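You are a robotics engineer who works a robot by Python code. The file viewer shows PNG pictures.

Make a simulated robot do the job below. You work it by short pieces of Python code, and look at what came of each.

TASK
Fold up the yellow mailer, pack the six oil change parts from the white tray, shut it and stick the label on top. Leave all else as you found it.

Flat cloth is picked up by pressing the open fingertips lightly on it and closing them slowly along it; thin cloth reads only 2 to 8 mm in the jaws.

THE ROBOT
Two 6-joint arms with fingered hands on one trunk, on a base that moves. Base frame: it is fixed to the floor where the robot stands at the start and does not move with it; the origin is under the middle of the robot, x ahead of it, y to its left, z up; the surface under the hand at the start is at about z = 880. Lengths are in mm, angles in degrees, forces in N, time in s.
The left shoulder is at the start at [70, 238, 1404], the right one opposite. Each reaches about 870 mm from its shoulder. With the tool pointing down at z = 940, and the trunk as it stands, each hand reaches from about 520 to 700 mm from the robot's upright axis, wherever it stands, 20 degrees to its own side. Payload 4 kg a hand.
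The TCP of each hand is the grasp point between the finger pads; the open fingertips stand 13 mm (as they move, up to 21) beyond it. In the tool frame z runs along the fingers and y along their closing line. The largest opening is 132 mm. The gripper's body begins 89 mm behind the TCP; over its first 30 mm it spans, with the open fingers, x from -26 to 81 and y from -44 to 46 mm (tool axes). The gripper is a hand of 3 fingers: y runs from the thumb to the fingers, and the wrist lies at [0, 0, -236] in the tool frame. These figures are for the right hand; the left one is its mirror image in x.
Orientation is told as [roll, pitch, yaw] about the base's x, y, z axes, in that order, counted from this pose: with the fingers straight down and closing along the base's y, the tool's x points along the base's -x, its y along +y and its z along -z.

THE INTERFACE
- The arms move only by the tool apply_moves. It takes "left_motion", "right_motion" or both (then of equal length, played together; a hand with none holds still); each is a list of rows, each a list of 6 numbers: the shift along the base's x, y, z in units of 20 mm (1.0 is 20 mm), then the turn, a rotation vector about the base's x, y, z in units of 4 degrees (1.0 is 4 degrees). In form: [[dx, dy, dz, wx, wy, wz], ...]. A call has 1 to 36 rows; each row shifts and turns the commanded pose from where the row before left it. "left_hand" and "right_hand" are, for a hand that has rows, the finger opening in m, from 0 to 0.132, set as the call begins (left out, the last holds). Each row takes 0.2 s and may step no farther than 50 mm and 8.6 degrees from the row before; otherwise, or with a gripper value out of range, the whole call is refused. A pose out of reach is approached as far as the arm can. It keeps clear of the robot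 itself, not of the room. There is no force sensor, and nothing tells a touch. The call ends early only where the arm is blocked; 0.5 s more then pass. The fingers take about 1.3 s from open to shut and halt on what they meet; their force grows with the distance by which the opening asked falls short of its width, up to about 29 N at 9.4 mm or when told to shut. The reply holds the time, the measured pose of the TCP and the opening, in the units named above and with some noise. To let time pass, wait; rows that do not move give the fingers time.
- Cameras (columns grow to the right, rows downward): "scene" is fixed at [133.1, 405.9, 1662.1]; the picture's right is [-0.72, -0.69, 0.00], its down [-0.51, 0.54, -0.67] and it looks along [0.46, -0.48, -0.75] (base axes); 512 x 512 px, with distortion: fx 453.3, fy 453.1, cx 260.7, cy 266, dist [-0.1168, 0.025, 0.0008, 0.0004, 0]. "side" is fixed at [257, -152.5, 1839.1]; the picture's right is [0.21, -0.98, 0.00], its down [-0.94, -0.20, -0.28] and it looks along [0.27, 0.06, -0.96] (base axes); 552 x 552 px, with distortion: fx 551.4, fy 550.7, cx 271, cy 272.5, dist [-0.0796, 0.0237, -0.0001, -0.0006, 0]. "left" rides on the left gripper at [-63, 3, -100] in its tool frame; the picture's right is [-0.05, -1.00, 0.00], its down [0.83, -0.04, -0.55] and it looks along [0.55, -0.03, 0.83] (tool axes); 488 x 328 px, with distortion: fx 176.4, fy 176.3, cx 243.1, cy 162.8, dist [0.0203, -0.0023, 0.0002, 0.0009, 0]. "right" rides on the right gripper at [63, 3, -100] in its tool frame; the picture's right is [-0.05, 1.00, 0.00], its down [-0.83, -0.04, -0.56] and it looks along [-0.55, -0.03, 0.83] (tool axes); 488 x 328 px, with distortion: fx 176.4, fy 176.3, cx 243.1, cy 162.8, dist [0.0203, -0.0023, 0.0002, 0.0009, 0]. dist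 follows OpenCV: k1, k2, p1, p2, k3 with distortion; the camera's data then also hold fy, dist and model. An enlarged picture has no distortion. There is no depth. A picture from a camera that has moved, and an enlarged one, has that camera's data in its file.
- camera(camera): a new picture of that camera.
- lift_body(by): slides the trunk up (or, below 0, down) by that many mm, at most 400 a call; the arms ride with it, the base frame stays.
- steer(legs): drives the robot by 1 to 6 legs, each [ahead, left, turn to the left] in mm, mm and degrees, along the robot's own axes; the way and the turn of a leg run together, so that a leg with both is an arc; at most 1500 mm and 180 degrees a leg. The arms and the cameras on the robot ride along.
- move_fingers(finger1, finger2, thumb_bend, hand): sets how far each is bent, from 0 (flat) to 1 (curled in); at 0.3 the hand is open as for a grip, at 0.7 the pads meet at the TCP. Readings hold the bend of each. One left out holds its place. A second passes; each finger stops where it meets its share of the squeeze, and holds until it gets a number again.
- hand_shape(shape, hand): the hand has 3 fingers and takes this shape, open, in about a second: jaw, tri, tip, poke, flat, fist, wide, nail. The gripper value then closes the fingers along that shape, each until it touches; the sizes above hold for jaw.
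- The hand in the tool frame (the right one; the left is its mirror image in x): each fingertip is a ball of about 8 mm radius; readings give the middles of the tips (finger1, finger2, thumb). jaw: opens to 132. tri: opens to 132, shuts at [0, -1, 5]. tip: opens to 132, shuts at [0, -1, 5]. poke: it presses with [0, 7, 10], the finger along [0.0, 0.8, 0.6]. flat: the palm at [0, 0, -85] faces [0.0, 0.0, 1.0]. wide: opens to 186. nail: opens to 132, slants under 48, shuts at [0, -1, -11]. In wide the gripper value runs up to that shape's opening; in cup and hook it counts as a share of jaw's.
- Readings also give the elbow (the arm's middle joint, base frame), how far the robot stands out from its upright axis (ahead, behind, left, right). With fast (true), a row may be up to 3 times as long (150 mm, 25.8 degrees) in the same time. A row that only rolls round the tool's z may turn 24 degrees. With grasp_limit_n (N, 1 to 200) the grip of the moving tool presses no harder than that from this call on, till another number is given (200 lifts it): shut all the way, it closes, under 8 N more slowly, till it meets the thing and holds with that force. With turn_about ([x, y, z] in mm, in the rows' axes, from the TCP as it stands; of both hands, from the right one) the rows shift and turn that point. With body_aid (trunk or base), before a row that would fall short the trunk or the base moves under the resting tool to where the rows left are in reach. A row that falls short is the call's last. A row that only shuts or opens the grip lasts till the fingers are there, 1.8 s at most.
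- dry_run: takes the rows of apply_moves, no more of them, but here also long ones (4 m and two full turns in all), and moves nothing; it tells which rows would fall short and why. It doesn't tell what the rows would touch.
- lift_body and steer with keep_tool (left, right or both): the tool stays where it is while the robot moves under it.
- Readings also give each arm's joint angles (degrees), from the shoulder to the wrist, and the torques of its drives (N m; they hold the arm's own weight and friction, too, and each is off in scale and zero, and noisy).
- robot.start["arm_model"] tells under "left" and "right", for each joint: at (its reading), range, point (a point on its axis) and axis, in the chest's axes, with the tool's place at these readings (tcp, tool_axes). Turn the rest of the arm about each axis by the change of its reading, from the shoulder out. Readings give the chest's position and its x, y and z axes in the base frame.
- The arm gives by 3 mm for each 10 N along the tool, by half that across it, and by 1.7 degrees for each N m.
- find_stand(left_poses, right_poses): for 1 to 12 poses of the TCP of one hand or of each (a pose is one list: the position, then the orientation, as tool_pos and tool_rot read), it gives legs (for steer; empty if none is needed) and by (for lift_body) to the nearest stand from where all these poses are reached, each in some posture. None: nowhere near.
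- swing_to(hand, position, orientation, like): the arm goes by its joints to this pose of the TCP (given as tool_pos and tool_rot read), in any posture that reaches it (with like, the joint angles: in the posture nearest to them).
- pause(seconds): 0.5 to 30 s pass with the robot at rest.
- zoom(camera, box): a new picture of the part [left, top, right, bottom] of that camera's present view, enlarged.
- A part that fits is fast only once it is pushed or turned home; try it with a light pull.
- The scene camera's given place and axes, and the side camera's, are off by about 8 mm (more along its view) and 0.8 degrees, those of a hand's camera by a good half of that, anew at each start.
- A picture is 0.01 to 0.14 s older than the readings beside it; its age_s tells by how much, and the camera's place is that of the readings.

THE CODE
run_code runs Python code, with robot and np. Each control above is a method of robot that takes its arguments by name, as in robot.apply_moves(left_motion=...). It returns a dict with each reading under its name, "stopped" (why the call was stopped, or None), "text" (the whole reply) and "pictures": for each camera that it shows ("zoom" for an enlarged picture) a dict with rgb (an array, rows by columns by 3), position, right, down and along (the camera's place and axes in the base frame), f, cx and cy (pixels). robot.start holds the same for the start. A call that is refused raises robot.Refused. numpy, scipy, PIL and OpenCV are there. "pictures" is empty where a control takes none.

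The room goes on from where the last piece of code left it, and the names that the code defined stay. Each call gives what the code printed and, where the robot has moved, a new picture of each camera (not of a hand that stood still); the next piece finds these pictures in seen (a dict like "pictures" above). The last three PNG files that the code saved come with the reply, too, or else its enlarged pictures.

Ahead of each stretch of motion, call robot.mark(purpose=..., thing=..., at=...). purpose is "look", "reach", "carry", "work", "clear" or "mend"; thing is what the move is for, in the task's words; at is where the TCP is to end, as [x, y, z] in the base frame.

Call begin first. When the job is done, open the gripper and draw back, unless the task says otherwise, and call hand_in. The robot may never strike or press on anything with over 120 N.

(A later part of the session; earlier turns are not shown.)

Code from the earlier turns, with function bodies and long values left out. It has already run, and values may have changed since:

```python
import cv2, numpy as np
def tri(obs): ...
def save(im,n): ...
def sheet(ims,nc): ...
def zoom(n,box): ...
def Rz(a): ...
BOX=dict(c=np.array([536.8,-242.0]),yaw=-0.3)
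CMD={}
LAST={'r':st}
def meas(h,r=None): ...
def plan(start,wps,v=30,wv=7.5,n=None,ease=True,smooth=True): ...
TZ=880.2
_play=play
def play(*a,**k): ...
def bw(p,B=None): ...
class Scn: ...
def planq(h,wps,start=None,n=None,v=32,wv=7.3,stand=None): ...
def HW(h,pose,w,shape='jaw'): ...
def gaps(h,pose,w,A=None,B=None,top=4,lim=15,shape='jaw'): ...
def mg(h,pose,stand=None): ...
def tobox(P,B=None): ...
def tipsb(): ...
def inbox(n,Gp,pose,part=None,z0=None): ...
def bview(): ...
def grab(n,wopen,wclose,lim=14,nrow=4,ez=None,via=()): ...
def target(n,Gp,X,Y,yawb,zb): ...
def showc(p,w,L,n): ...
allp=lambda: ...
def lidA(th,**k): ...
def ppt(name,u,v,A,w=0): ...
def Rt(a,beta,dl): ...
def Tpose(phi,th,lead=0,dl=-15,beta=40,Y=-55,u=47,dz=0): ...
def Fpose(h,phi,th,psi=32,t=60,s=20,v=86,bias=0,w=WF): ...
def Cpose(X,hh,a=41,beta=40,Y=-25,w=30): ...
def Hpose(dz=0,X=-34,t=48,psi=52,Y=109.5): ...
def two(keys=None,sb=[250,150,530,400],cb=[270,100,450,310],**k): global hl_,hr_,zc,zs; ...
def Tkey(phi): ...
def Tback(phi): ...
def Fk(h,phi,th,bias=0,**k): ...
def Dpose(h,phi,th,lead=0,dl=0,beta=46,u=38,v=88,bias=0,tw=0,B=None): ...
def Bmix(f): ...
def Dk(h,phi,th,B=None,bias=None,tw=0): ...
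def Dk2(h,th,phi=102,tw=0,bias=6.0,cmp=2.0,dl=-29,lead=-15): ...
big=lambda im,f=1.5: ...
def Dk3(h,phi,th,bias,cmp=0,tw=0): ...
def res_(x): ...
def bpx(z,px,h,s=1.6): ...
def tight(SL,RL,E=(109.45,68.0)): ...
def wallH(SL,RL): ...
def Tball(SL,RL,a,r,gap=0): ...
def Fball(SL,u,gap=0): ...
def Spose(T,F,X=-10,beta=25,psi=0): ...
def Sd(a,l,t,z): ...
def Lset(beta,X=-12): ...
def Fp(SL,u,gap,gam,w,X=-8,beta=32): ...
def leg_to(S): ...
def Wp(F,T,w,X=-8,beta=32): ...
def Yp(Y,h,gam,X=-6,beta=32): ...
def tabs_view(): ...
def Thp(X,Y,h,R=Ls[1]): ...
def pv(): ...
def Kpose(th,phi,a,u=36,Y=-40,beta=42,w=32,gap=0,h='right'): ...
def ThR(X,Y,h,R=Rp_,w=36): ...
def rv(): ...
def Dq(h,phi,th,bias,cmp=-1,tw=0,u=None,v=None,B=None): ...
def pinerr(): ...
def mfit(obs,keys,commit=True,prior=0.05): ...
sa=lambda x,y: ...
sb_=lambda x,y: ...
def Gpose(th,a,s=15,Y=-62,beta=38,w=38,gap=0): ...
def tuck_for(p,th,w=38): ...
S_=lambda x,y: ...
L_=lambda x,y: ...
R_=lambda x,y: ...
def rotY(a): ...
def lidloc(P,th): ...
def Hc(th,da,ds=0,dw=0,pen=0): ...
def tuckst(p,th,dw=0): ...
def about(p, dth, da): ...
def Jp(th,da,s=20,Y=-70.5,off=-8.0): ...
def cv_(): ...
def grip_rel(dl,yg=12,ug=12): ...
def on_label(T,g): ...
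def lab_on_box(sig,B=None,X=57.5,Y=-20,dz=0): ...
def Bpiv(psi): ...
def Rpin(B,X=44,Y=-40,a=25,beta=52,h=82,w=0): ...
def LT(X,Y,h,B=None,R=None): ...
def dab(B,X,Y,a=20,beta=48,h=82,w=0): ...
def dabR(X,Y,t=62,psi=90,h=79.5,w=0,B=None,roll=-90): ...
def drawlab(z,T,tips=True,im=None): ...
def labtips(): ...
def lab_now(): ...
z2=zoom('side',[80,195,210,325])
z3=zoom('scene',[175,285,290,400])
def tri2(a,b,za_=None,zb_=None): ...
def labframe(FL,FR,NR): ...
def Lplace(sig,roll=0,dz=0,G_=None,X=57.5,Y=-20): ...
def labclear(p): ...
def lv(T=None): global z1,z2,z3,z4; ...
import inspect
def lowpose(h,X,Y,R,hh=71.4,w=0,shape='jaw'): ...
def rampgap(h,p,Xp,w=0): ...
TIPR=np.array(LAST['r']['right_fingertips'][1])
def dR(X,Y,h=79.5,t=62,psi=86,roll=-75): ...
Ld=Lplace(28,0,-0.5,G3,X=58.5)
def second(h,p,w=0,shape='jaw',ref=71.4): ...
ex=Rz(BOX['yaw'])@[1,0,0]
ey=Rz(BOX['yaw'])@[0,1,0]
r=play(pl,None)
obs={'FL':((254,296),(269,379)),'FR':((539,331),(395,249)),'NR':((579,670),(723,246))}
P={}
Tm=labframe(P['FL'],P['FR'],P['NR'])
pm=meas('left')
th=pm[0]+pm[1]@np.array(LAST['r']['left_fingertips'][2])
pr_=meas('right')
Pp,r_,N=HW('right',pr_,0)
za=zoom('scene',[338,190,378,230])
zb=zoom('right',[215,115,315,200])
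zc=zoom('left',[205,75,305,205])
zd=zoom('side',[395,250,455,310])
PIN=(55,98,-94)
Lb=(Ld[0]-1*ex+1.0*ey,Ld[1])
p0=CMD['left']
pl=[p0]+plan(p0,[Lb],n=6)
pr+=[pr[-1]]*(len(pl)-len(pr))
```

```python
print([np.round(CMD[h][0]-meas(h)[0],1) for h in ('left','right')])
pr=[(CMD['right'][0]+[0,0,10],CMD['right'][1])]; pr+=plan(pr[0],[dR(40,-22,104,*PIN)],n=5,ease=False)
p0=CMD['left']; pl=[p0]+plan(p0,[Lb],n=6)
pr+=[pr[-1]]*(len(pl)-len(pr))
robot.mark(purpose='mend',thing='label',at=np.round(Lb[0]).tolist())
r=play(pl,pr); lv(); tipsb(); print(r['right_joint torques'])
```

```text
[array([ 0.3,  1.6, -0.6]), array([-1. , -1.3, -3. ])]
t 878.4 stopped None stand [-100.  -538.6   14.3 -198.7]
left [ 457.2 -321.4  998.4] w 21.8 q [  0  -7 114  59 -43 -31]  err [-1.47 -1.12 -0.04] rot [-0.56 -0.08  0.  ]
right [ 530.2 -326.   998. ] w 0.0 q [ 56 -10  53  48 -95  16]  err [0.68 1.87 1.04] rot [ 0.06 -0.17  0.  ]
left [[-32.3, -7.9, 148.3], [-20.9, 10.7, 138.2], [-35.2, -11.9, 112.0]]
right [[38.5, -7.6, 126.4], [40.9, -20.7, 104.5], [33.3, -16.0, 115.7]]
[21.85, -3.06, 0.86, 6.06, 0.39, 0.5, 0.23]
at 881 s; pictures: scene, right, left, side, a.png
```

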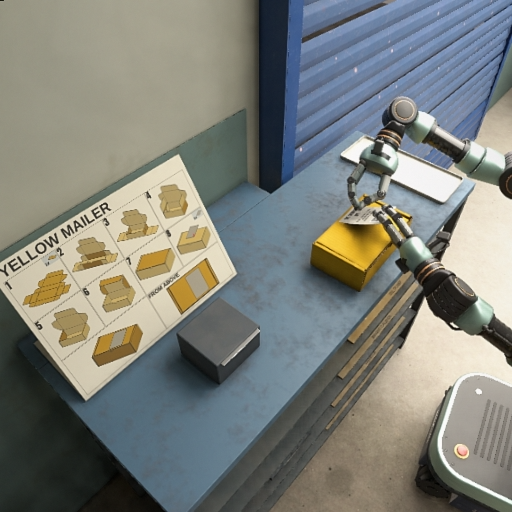

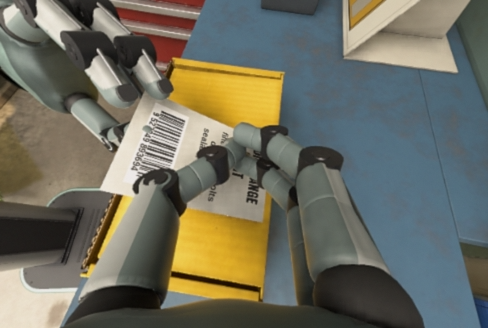

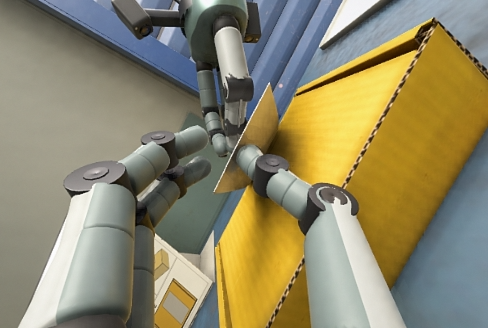

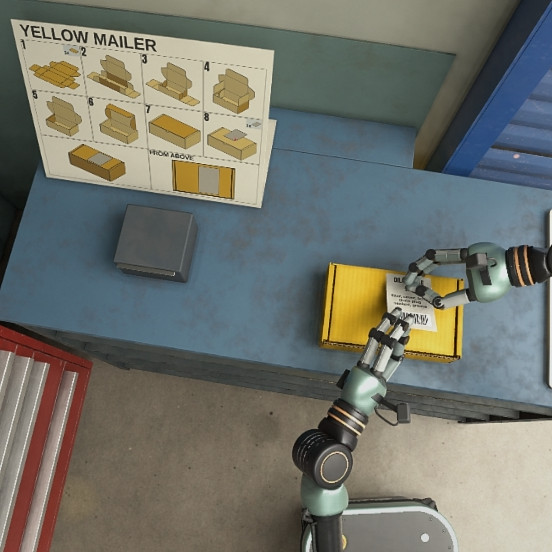

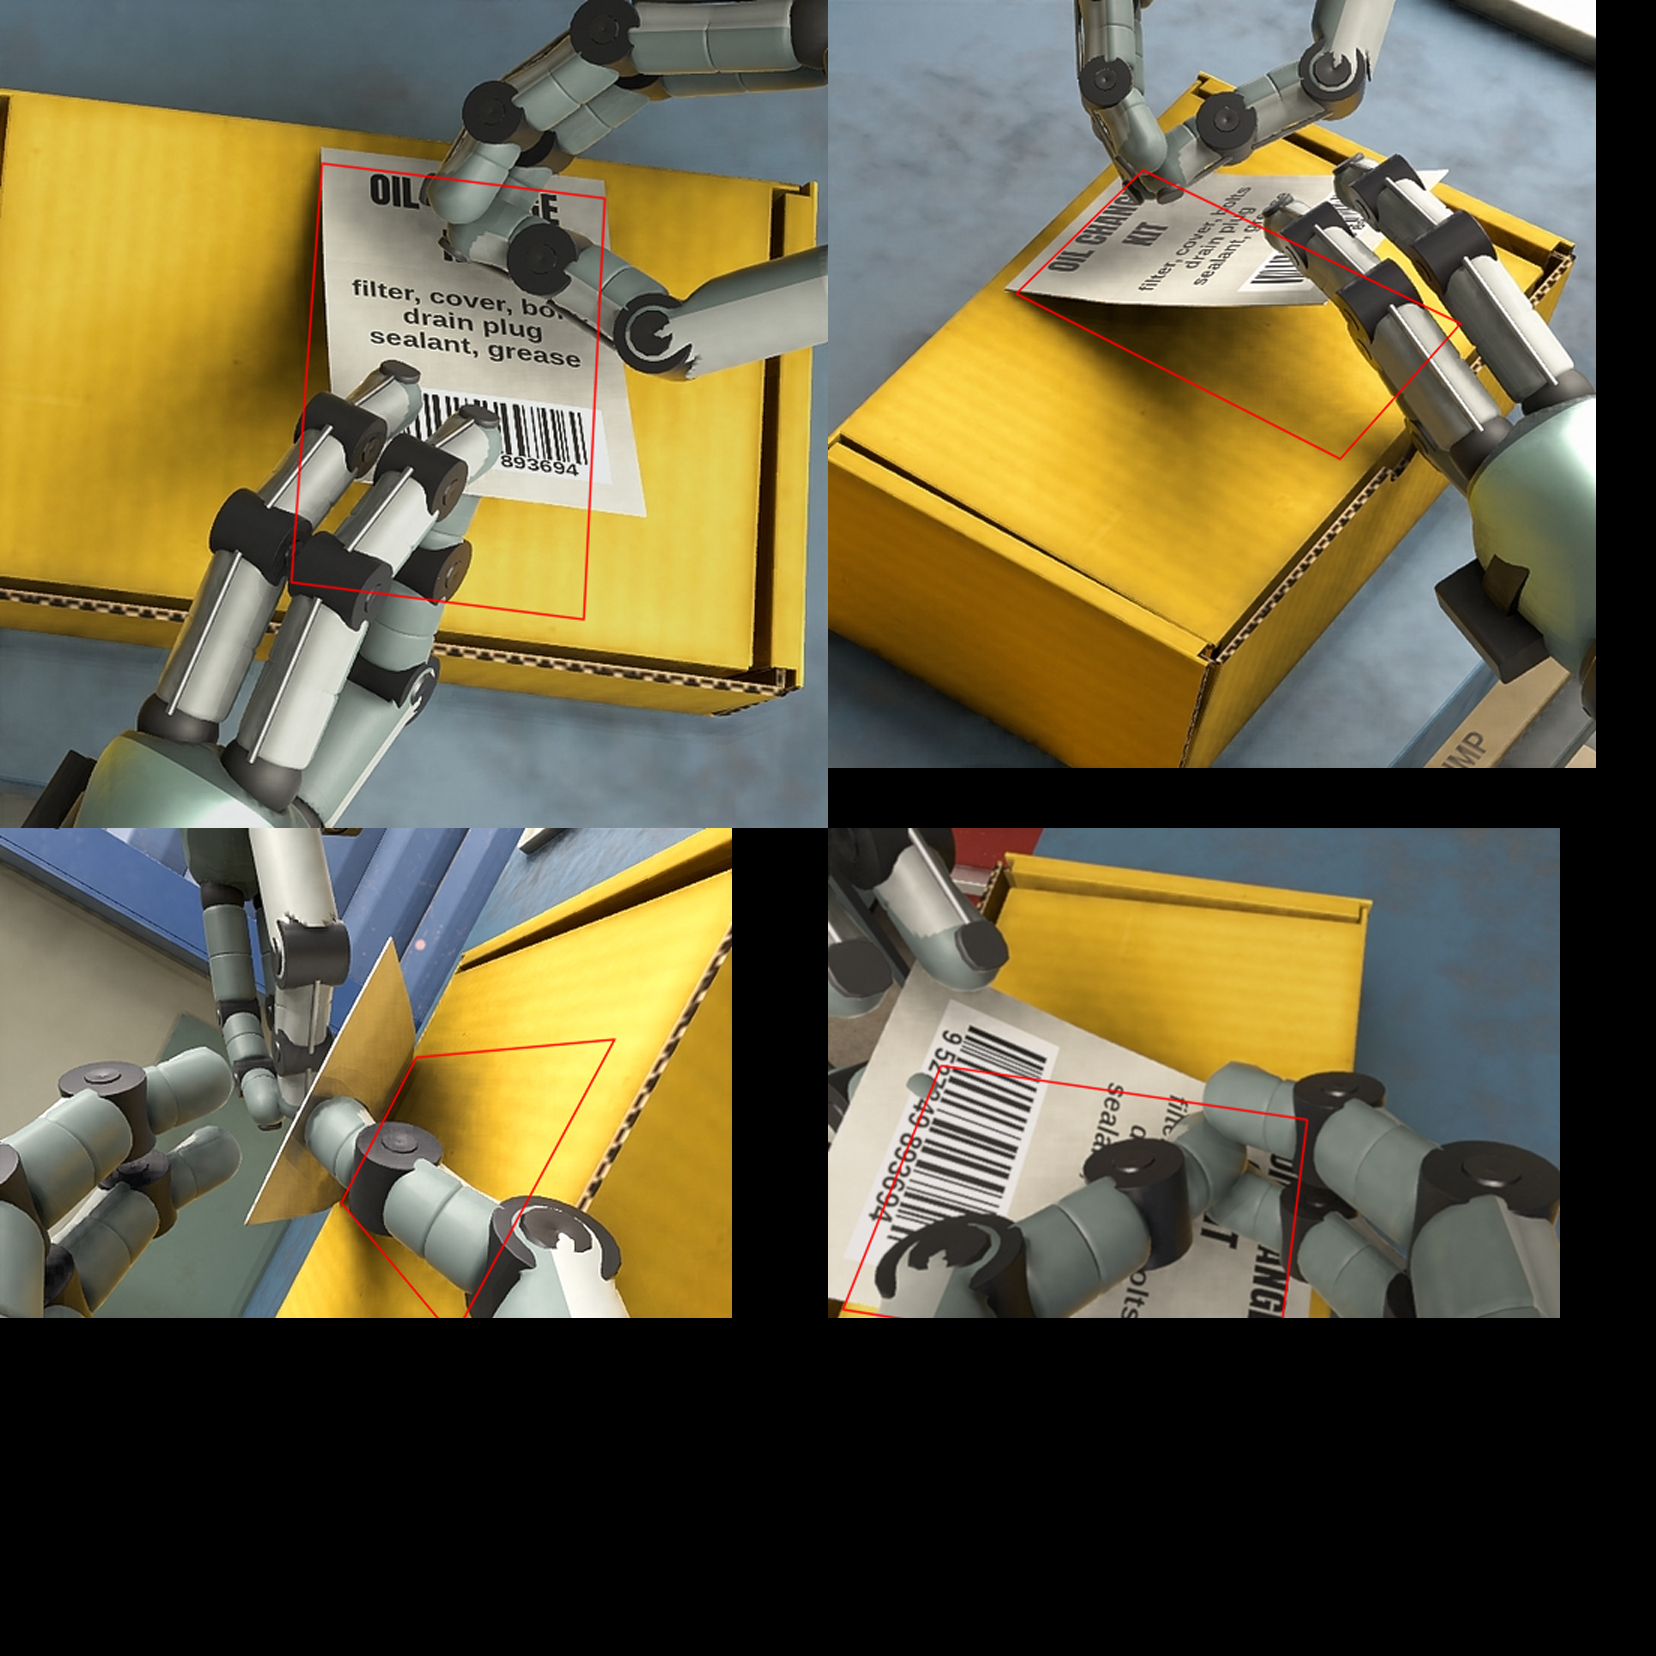

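```python
hs=[97,90,84,79,75,72,72]
pr=[dR(x,-21.5,h,*PIN) for x,h in zip((39,38,37,37,37,37,37),hs)]
p0=CMD['left']; pl=[(p0[0]+ex*d,p0[1]) for d in (0,1,3,5,5.5,5.5,5.5)]
robot.mark(purpose='work',thing='label',at=np.round(pr[-1][0]).tolist())
r=play(pl,pr); lv(); tipsb(); print(r['right_joint torques'])
```

```text
t 884.4 stopped None stand [-100.  -538.6   14.3 -196.9]
left [ 463.8 -321.   999.3] w 21.8 q [  1  -6 113  60 -43 -31]  err [-0.35 -1.19  0.86] rot [-0.56 -0.08  0.  ]
right [ 527.  -324.5  972.1] w 0.0 q [ 54 -10  52  48 -93  13]  err [0.51 3.12 7.14] rot [ 0.52 -0.55 -0.03]
left [[-25.6, -8.0, 149.2], [-14.3, 10.5, 139.1], [-27.7, -12.0, 113.1]]
right [[35.4, -5.9, 100.6], [35.6, -18.8, 80.1], [30.2, -14.2, 89.8]]
[14.53, -0.01, 0.98, 0.51, -1.09, -0.74, 0.18]
at 887 s; pictures: scene, right, left, side, a.png
```

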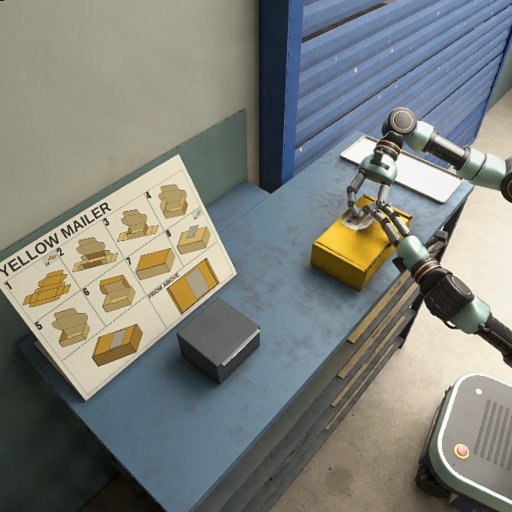

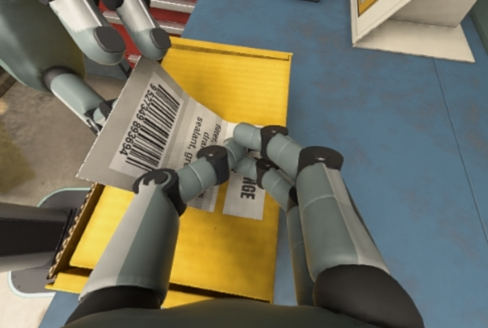

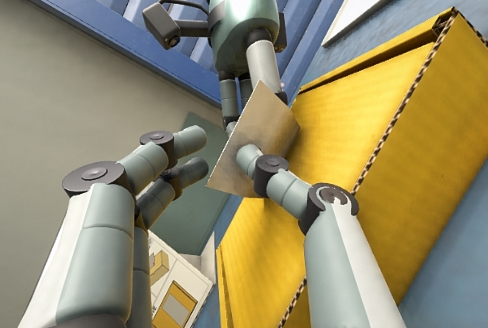

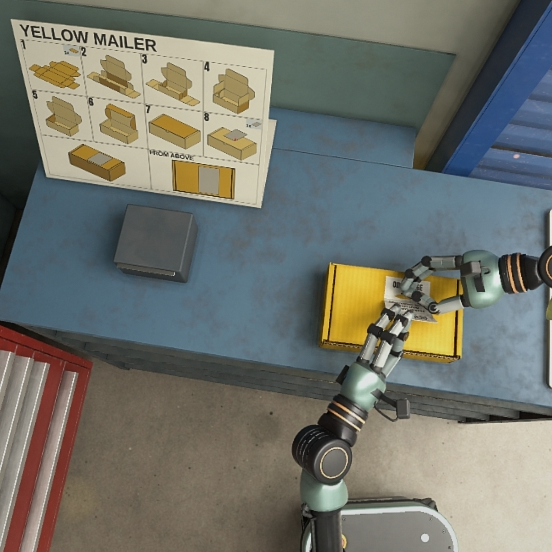

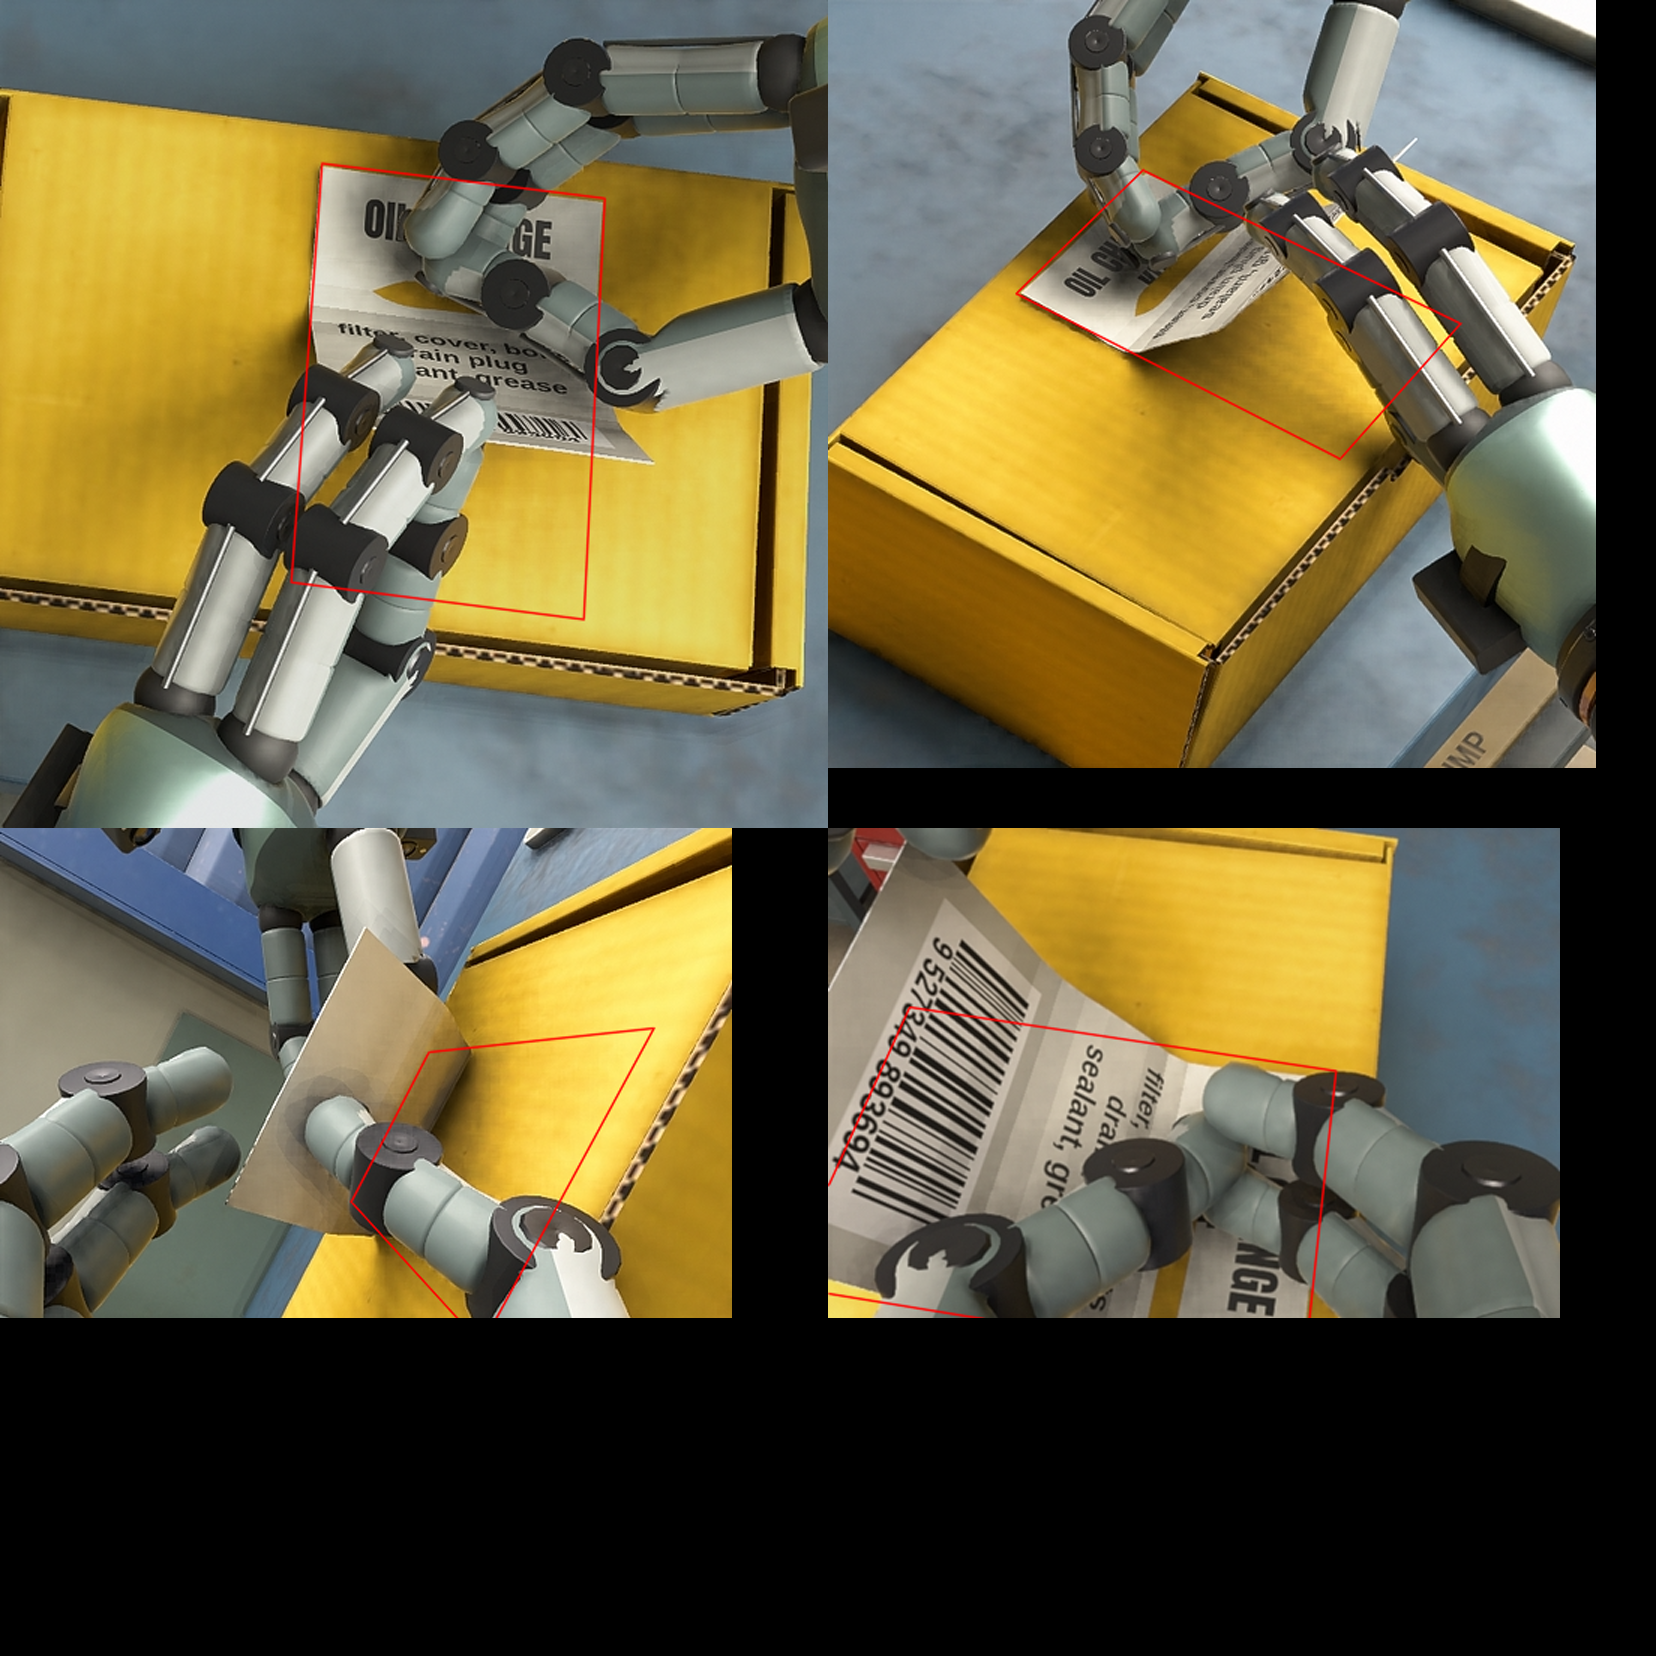

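```python
p0=CMD['left']; pl=[(p0[0]-ex*d+np.array([0,0,z]),p0[1]) for d,z in ((4,0),(9,-0.5),(13,-1),(17,-2),(20,-3))]
print([gaps('left',p,0,shape='wide')[:1] for p in pl])
robot.mark(purpose='clear',thing='label',at=np.round(pl[-1][0]).tolist())
r=play(pl,None); lv(); tipsb(); print(r['right_joint torques'],r['left_joint torques'],r['left_bend'])
```

```text
[[(7.7, 'F', 'th', 84, 0)], [(9.0, 'F', 'th', 86, 3)], [(9.1, 'F', 'th', 88, 5)], [(9.3, 'F', 'th', 87, 5)], [(8.9, 'F', 'th', 88, 8)]]
t 889.5 stopped None stand [-100.  -538.6   14.3 -196.9]
left [ 444.4 -323.   996.7] w 22.4 q [ -2  -6 116  60 -43 -31]  err [ 0.18 -1.49  1.26] rot [-0.56 -0.08  0.  ]
right [ 527.1 -324.4  972.1] w 0.0 q [ 54 -10  52  48 -93  13]  err [0.61 3.22 7.14] rot [ 0.52 -0.55 -0.03]
left [[-45.2, -7.9, 148.1], [-35.1, 11.5, 138.0], [-47.8, -12.3, 109.9]]
right [[35.5, -5.8, 100.6], [35.7, -18.7, 80.1], [30.3, -14.2, 89.8]]
[14.44, 0.05, 1.15, 0.74, -1.08, -0.67, 0.18] [4.72, -0.94, -0.6, 5.31, 1.03, 0.46, -0.02] [0.57, 0.57, 0.7]
at 892 s; pictures: scene, left, side, a.png
```

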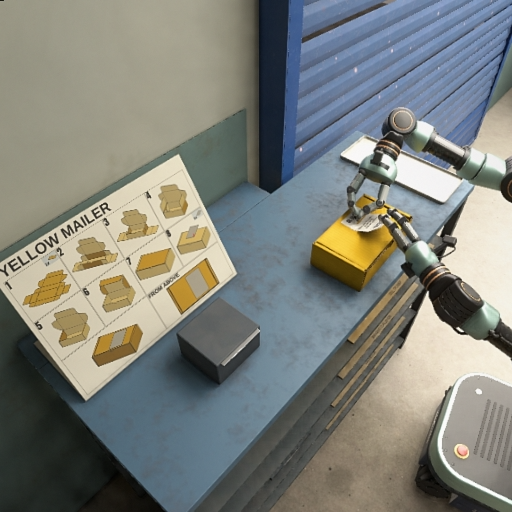

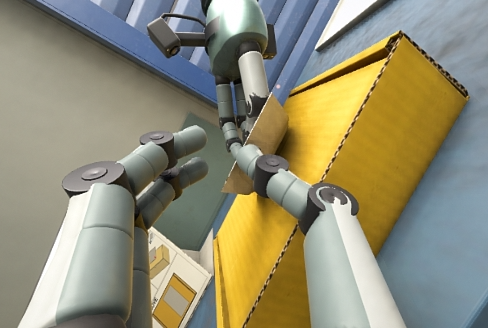

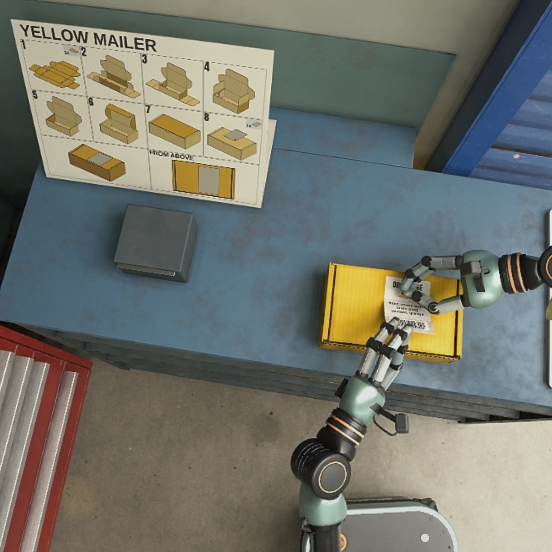

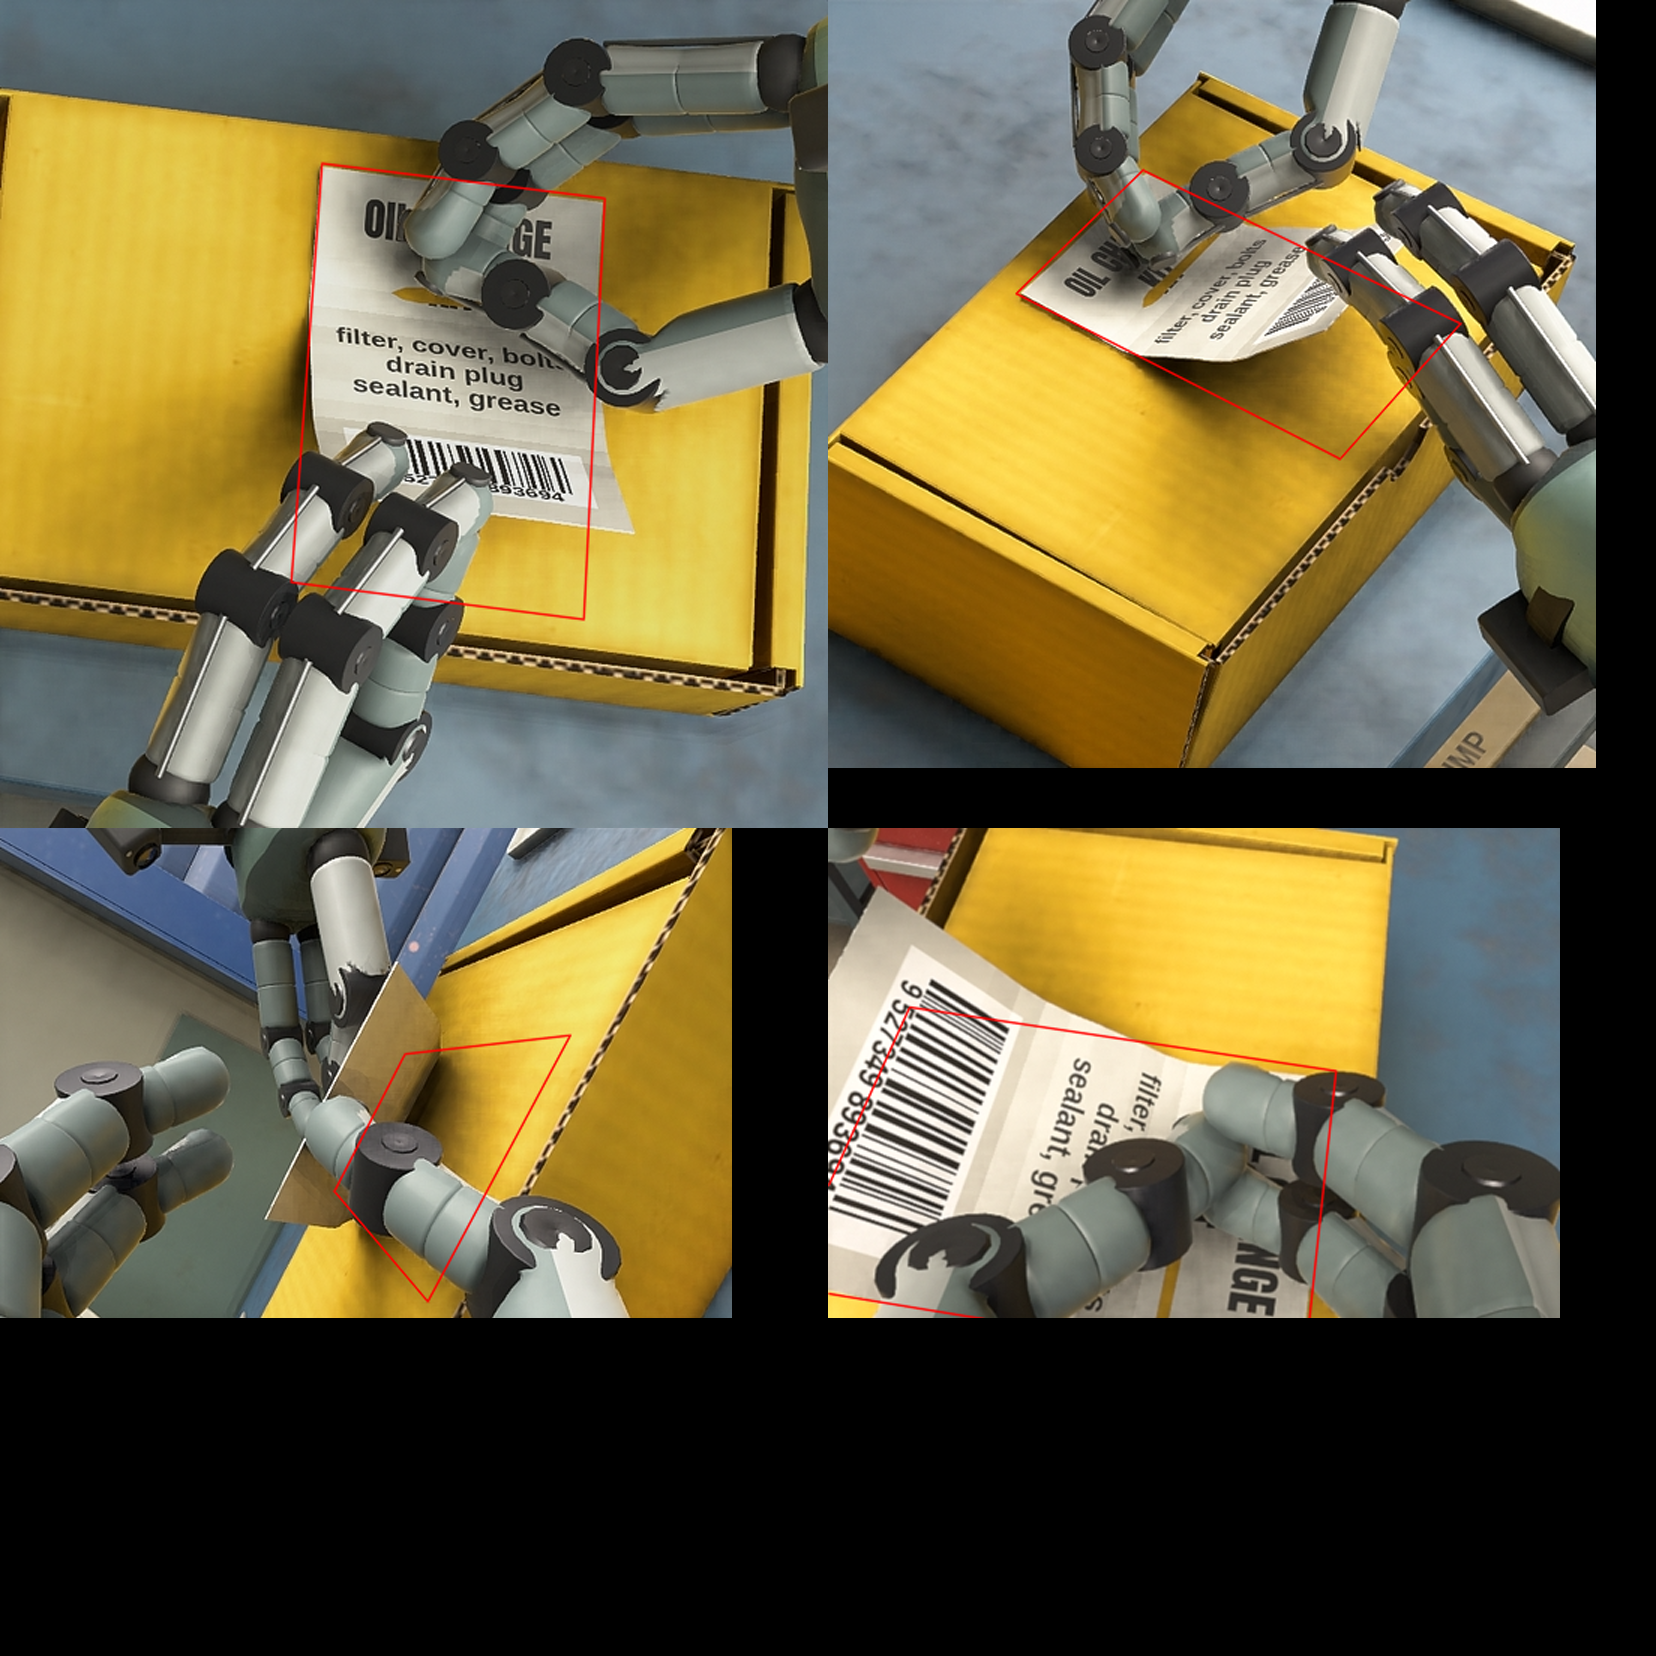

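```python
p0=CMD['left']
pl=[(p0[0]-ex*d+ey*s+np.array([0,0,z]),p0[1]) for d,s,z in ((6,0,0),(14,1,0),(22,4,1),(28,12,4))]
robot.mark(purpose='clear',thing='label',at=np.round(pl[-1][0]).tolist())
r=play(pl,None); lv(); tipsb()
```

```text
t 894.1 stopped None stand [-100.  -538.6   14.2 -196.9]
left [ 416.6 -313.  1000.1] w 22.4 q [ -7  -2 122  62 -42 -29]  err [ 1.3  -1.06  0.66] rot [-0.56 -0.08  0.  ]
right [ 527.1 -324.4  972.1] w 0.0 q [ 54 -10  52  48 -93  13]  err [0.61 3.22 7.14] rot [ 0.52 -0.55 -0.03]
left [[-72.1, 4.4, 151.5], [-62.0, 23.8, 141.4], [-74.7, -0.0, 113.3]]
right [[35.5, -5.8, 100.6], [35.7, -18.7, 80.1], [30.3, -14.2, 89.8]]
at 896 s; pictures: scene, left, side, a.png
```

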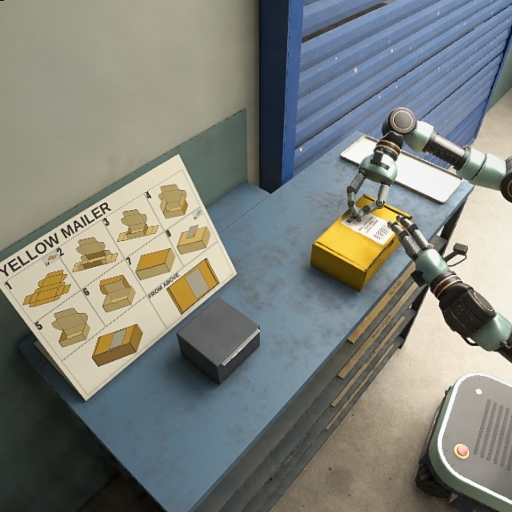

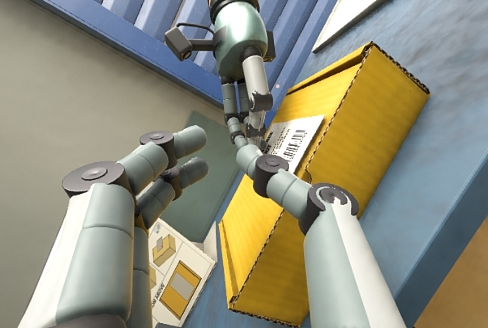

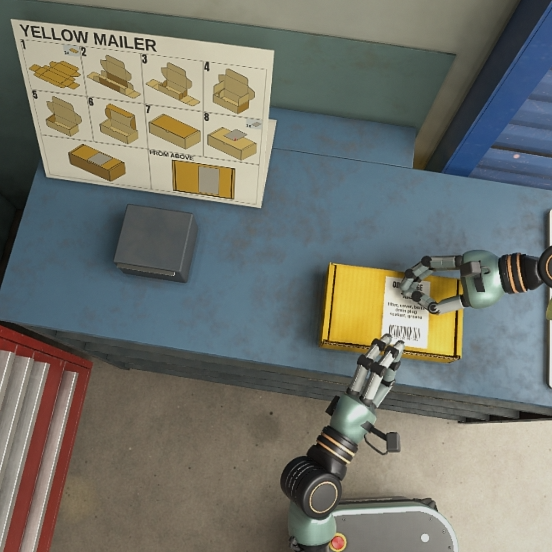

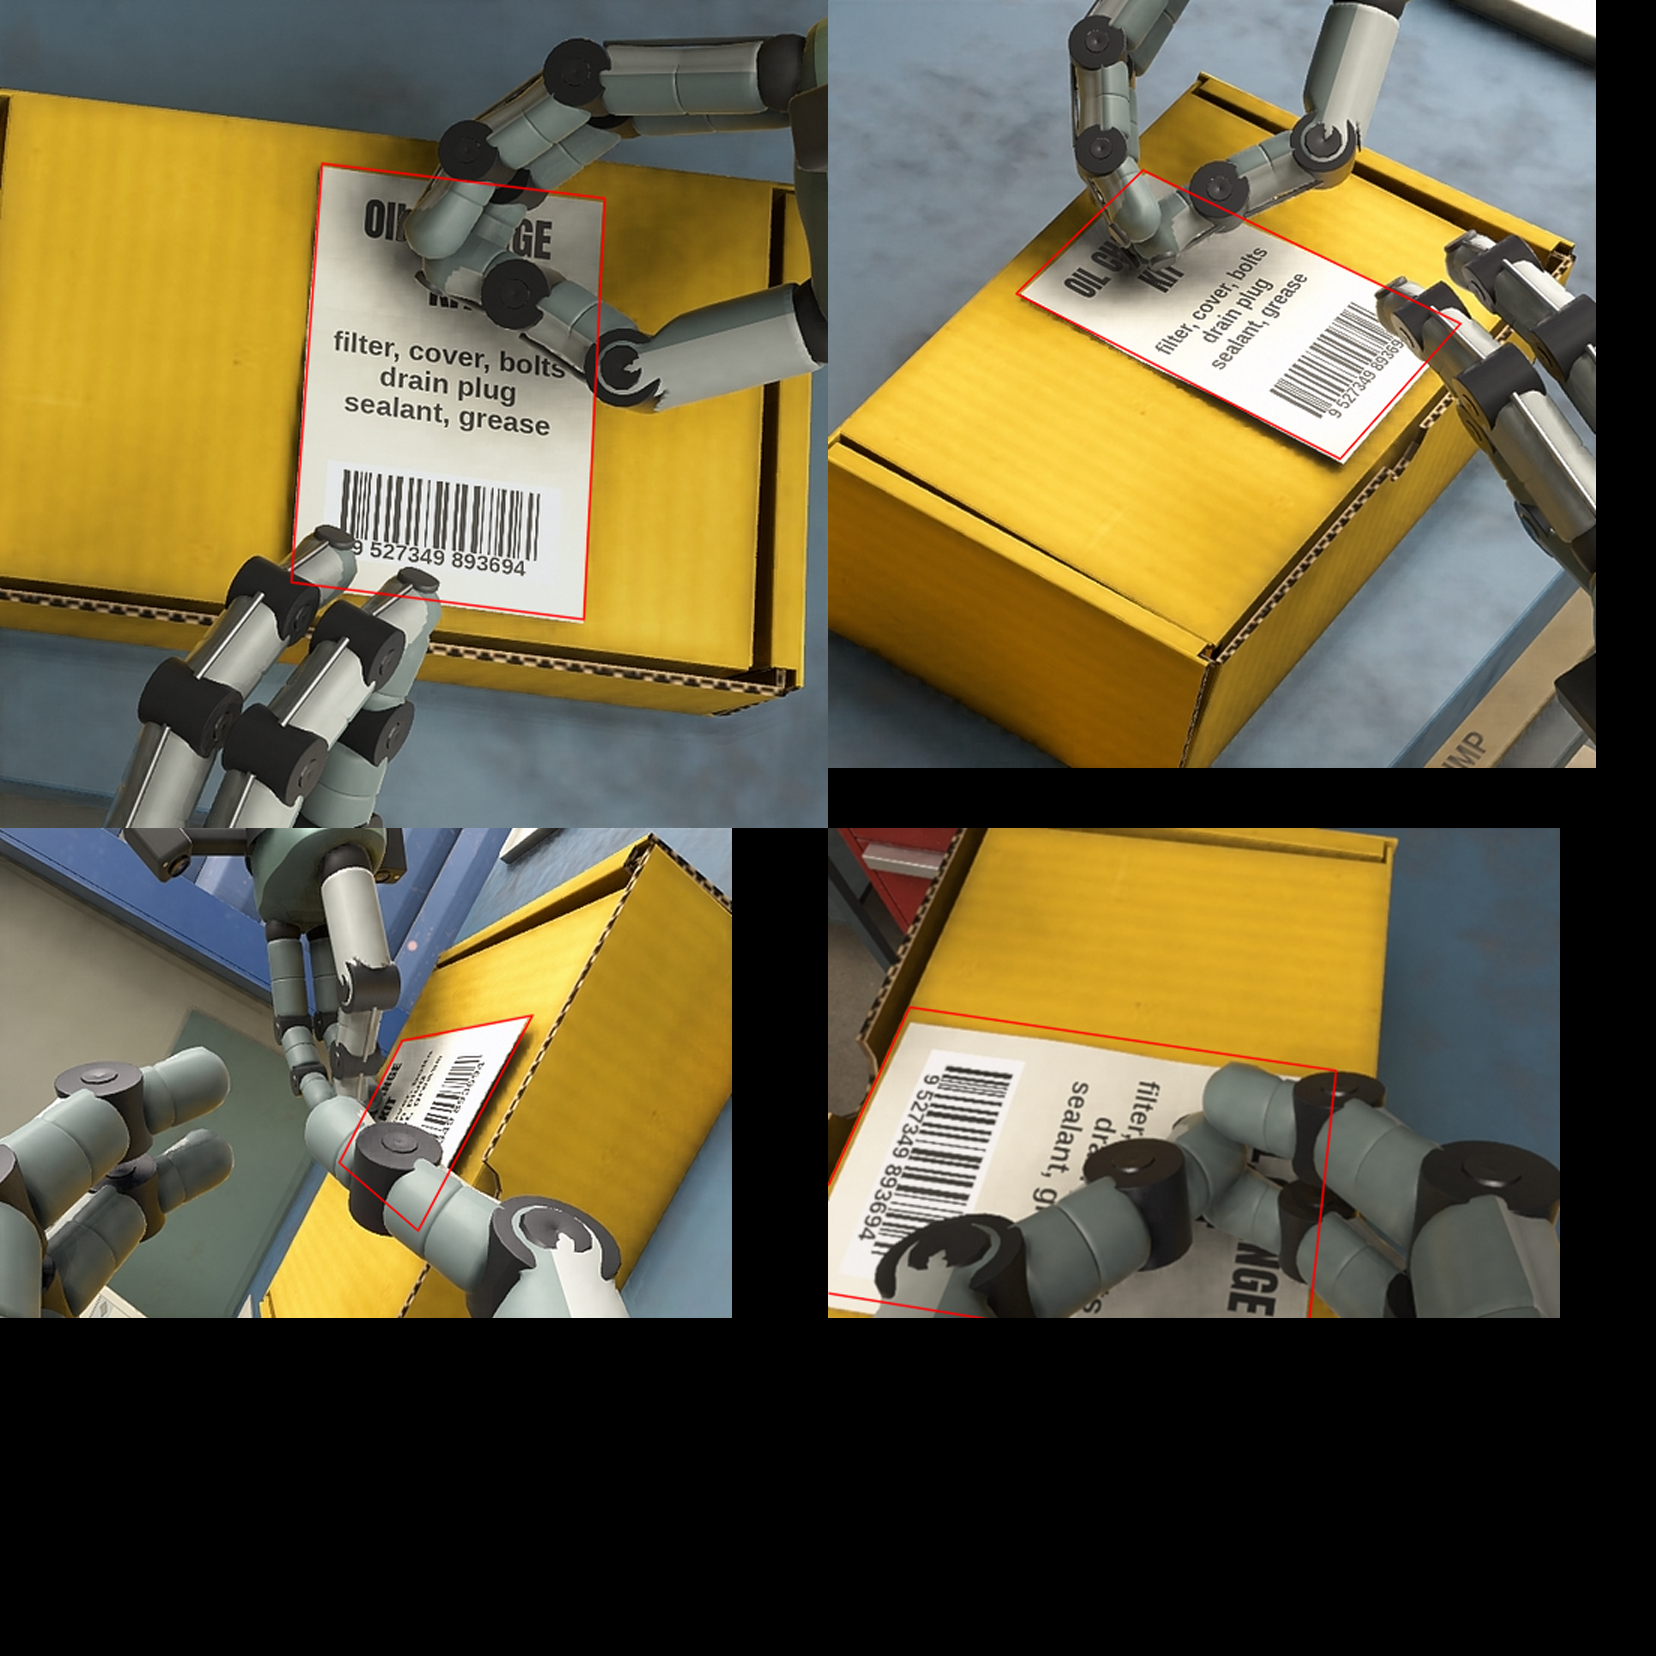

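```python
pts=[(0,-20),(38,5),(0,5),(-38,5),(-38,-20),(-38,-45),(0,-45),(38,-45)]
ORI={}
for X,Y in pts:
    best=max(((mg('right',dR(X,Y,73,t,psi,-94)) or (-99,))[0]-0.25*abs(t-57)-0.05*abs(psi-102),t,psi) for t in (55,60,64) for psi in (95,100,105,110,115))
    ORI[(X,Y)]=(best[1],best[2],-94); p=dR(X,Y,80,*ORI[(X,Y)])
    print((X,Y),best[1:],mg('right',dR(X,Y,73,*ORI[(X,Y)])),second('right',p))
for q in ((-135,70,150),(-150,90,170),(-130,110,170),(-120,140,180)):
    for rot in (0,15):
        p=(bw(q),Rz(rot)@CMD['left'][1]); print(q,rot,mg('left',p))
```

```text
(0, -20) (64, 105) (14, [50, -9, 53, 59, -96, 8]) [('f2tip', 0.6), ('f2', 7.7), ('thtip', 10.3)]
(38, 5) (64, 95) (12, [52, -11, 49, 56, -85, 11]) [('f2tip', 0.6), ('f2', 7.7), ('thtip', 10.3)]
(0, 5) (64, 100) (11, [47, -12, 58, 55, -92, 12]) [('f2tip', 0.6), ('f2', 7.7), ('thtip', 10.3)]
(-38, 5) (64, 110) (10, [47, -13, 57, 56, -100, 8]) [('f2tip', 0.6), ('f2', 7.7), ('thtip', 10.3)]
(-38, -20) (64, 110) (12, [45, -10, 61, 59, -102, 9]) [('f2tip', 0.6), ('f2', 7.7), ('thtip', 10.3)]
(-38, -45) (64, 100) (13, [37, -8, 77, 58, -99, 18]) [('f2tip', 0.6), ('f2', 7.7), ('thtip', 10.3)]
(0, -45) (64, 100) (16, [44, -7, 64, 60, -96, 13]) [('f2tip', 0.6), ('f2', 7.7), ('thtip', 10.3)]
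(38, -45) (60, 100) (16, [54, -6, 49, 56, -93, 9]) [('f2tip', 0.6), ('f2', 8.7), ('thtip', 9.9)]
(-135, 70, 150) 0 (12, [-15, 29, 131, 72, -24, -12])
(-135, 70, 150) 15 (6, [-18, 6, 137, 40, -30, -3])
(-150, 90, 170) 0 (9, [-18, 47, 134, 69, -12, 2])
(-150, 90, 170) 15 (2, [-20, 22, 141, 28, -26, 21])
(-130, 110, 170) 0 (14, [-14, 47, 129, 82, -13, -9])
(-130, 110, 170) 15 (6, [-16, 28, 137, 27, -23, 28])
(-120, 140, 180) 0 (18, [-14, 56, 126, 109, -8, -28])
(-120, 140, 180) 15 (9, [-14, 41, 134, 17, -19, 50])
at 896 s; pictures: none, as the robot has not moved
```

```python
PSI={(0,-20):103,(38,5):96,(0,5):102,(-38,5):109,(-38,-20):108,(-38,-45):104,(0,-45):100,(38,-45):97}
def hop(start,X,Y,hp=73.5,dwell=2):
    o=(62,PSI[(X,Y)],-94); e=dR(X-0.0,Y-1.5,88,*o)
    s=(start[0]+[0,0,bw([0,0,86])[2]-(start[0]+start[1]@TIPR)[2]],start[1])
    m=plan(s,[e],n=2,ease=False); m[0]=(m[0][0]+[0,0,4],m[0][1])
    return [s]+m+[dR(X,Y-1.5,79,*o)]+[dR(X,Y-1.5,hp,*o)]*(1+dwell)
pr=hop(CMD['right'],0,-20)
Le=(bw([-135,55,145]),Rz(-4)@CMD['left'][1]); print(mg('left',Le))
pl=planq('left',[Le],n=len(pr))
print([np.round(tobox(p[0])).astype(int).tolist() for p in pl]); print([gaps('left',p,w,shape='wide',lim=60)[:1] for p,w in zip(pl,(22,22,30,45,60,70,70))])
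robot.mark(purpose='work',thing='label',at=np.round(pr[-1][0]).tolist())
r=play(pl,pr,lw=0.07 if 'lw/1000' not in inspect.getsource(_play) and '/1000' not in inspect.getsource(_play) else 70); lv(); tipsb(); print(r['right_joint torques'])
```

```text
(14, [-13, 27, 129, 79, -29, -21])
[[-81, 11, 120], [-89, 22, 122], [-98, 32, 126], [-108, 41, 130], [-118, 48, 136], [-129, 53, 142], [-135, 55, 145]]
[[(24.3, 'F', 'thtip', 91, -2)], [(30.1, 'F', 'thtip', 98, -12)], [(36.2, 'F', 'thtip', 103, -20)], [(42.3, 'F', 'thtip', 101, -26)], [(51.3, 'F', 'thtip', 100, -30)], [], []]
t 899.8 stopped None stand [-100.  -538.6   14.3 -197.9]
left [ 352.8 -267.4 1025.9] w 69.0 q [-14  27 130  79 -28 -19]  err [-0.83  0.3   0.7 ] rot [-0.66  0.    0.11]
right [ 489.3 -332.8  971.2] w 0.0 q [ 48 -10  59  56 -97  12]  err [-0.69 -0.08  4.5 ] rot [ 0.12 -0.54  0.15]
left [[-129.7, 60.8, 188.8], [-118.0, 78.7, 178.6], [-141.6, 36.2, 106.3]]
right [[-3.6, -11.8, 100.7], [-1.7, -22.9, 78.5], [-8.3, -19.3, 89.2]]
[14.8, -1.0, 1.0, 1.75, -0.83, -0.57, 0.11]
at 902 s; pictures: scene, right, left, side, a.png
```

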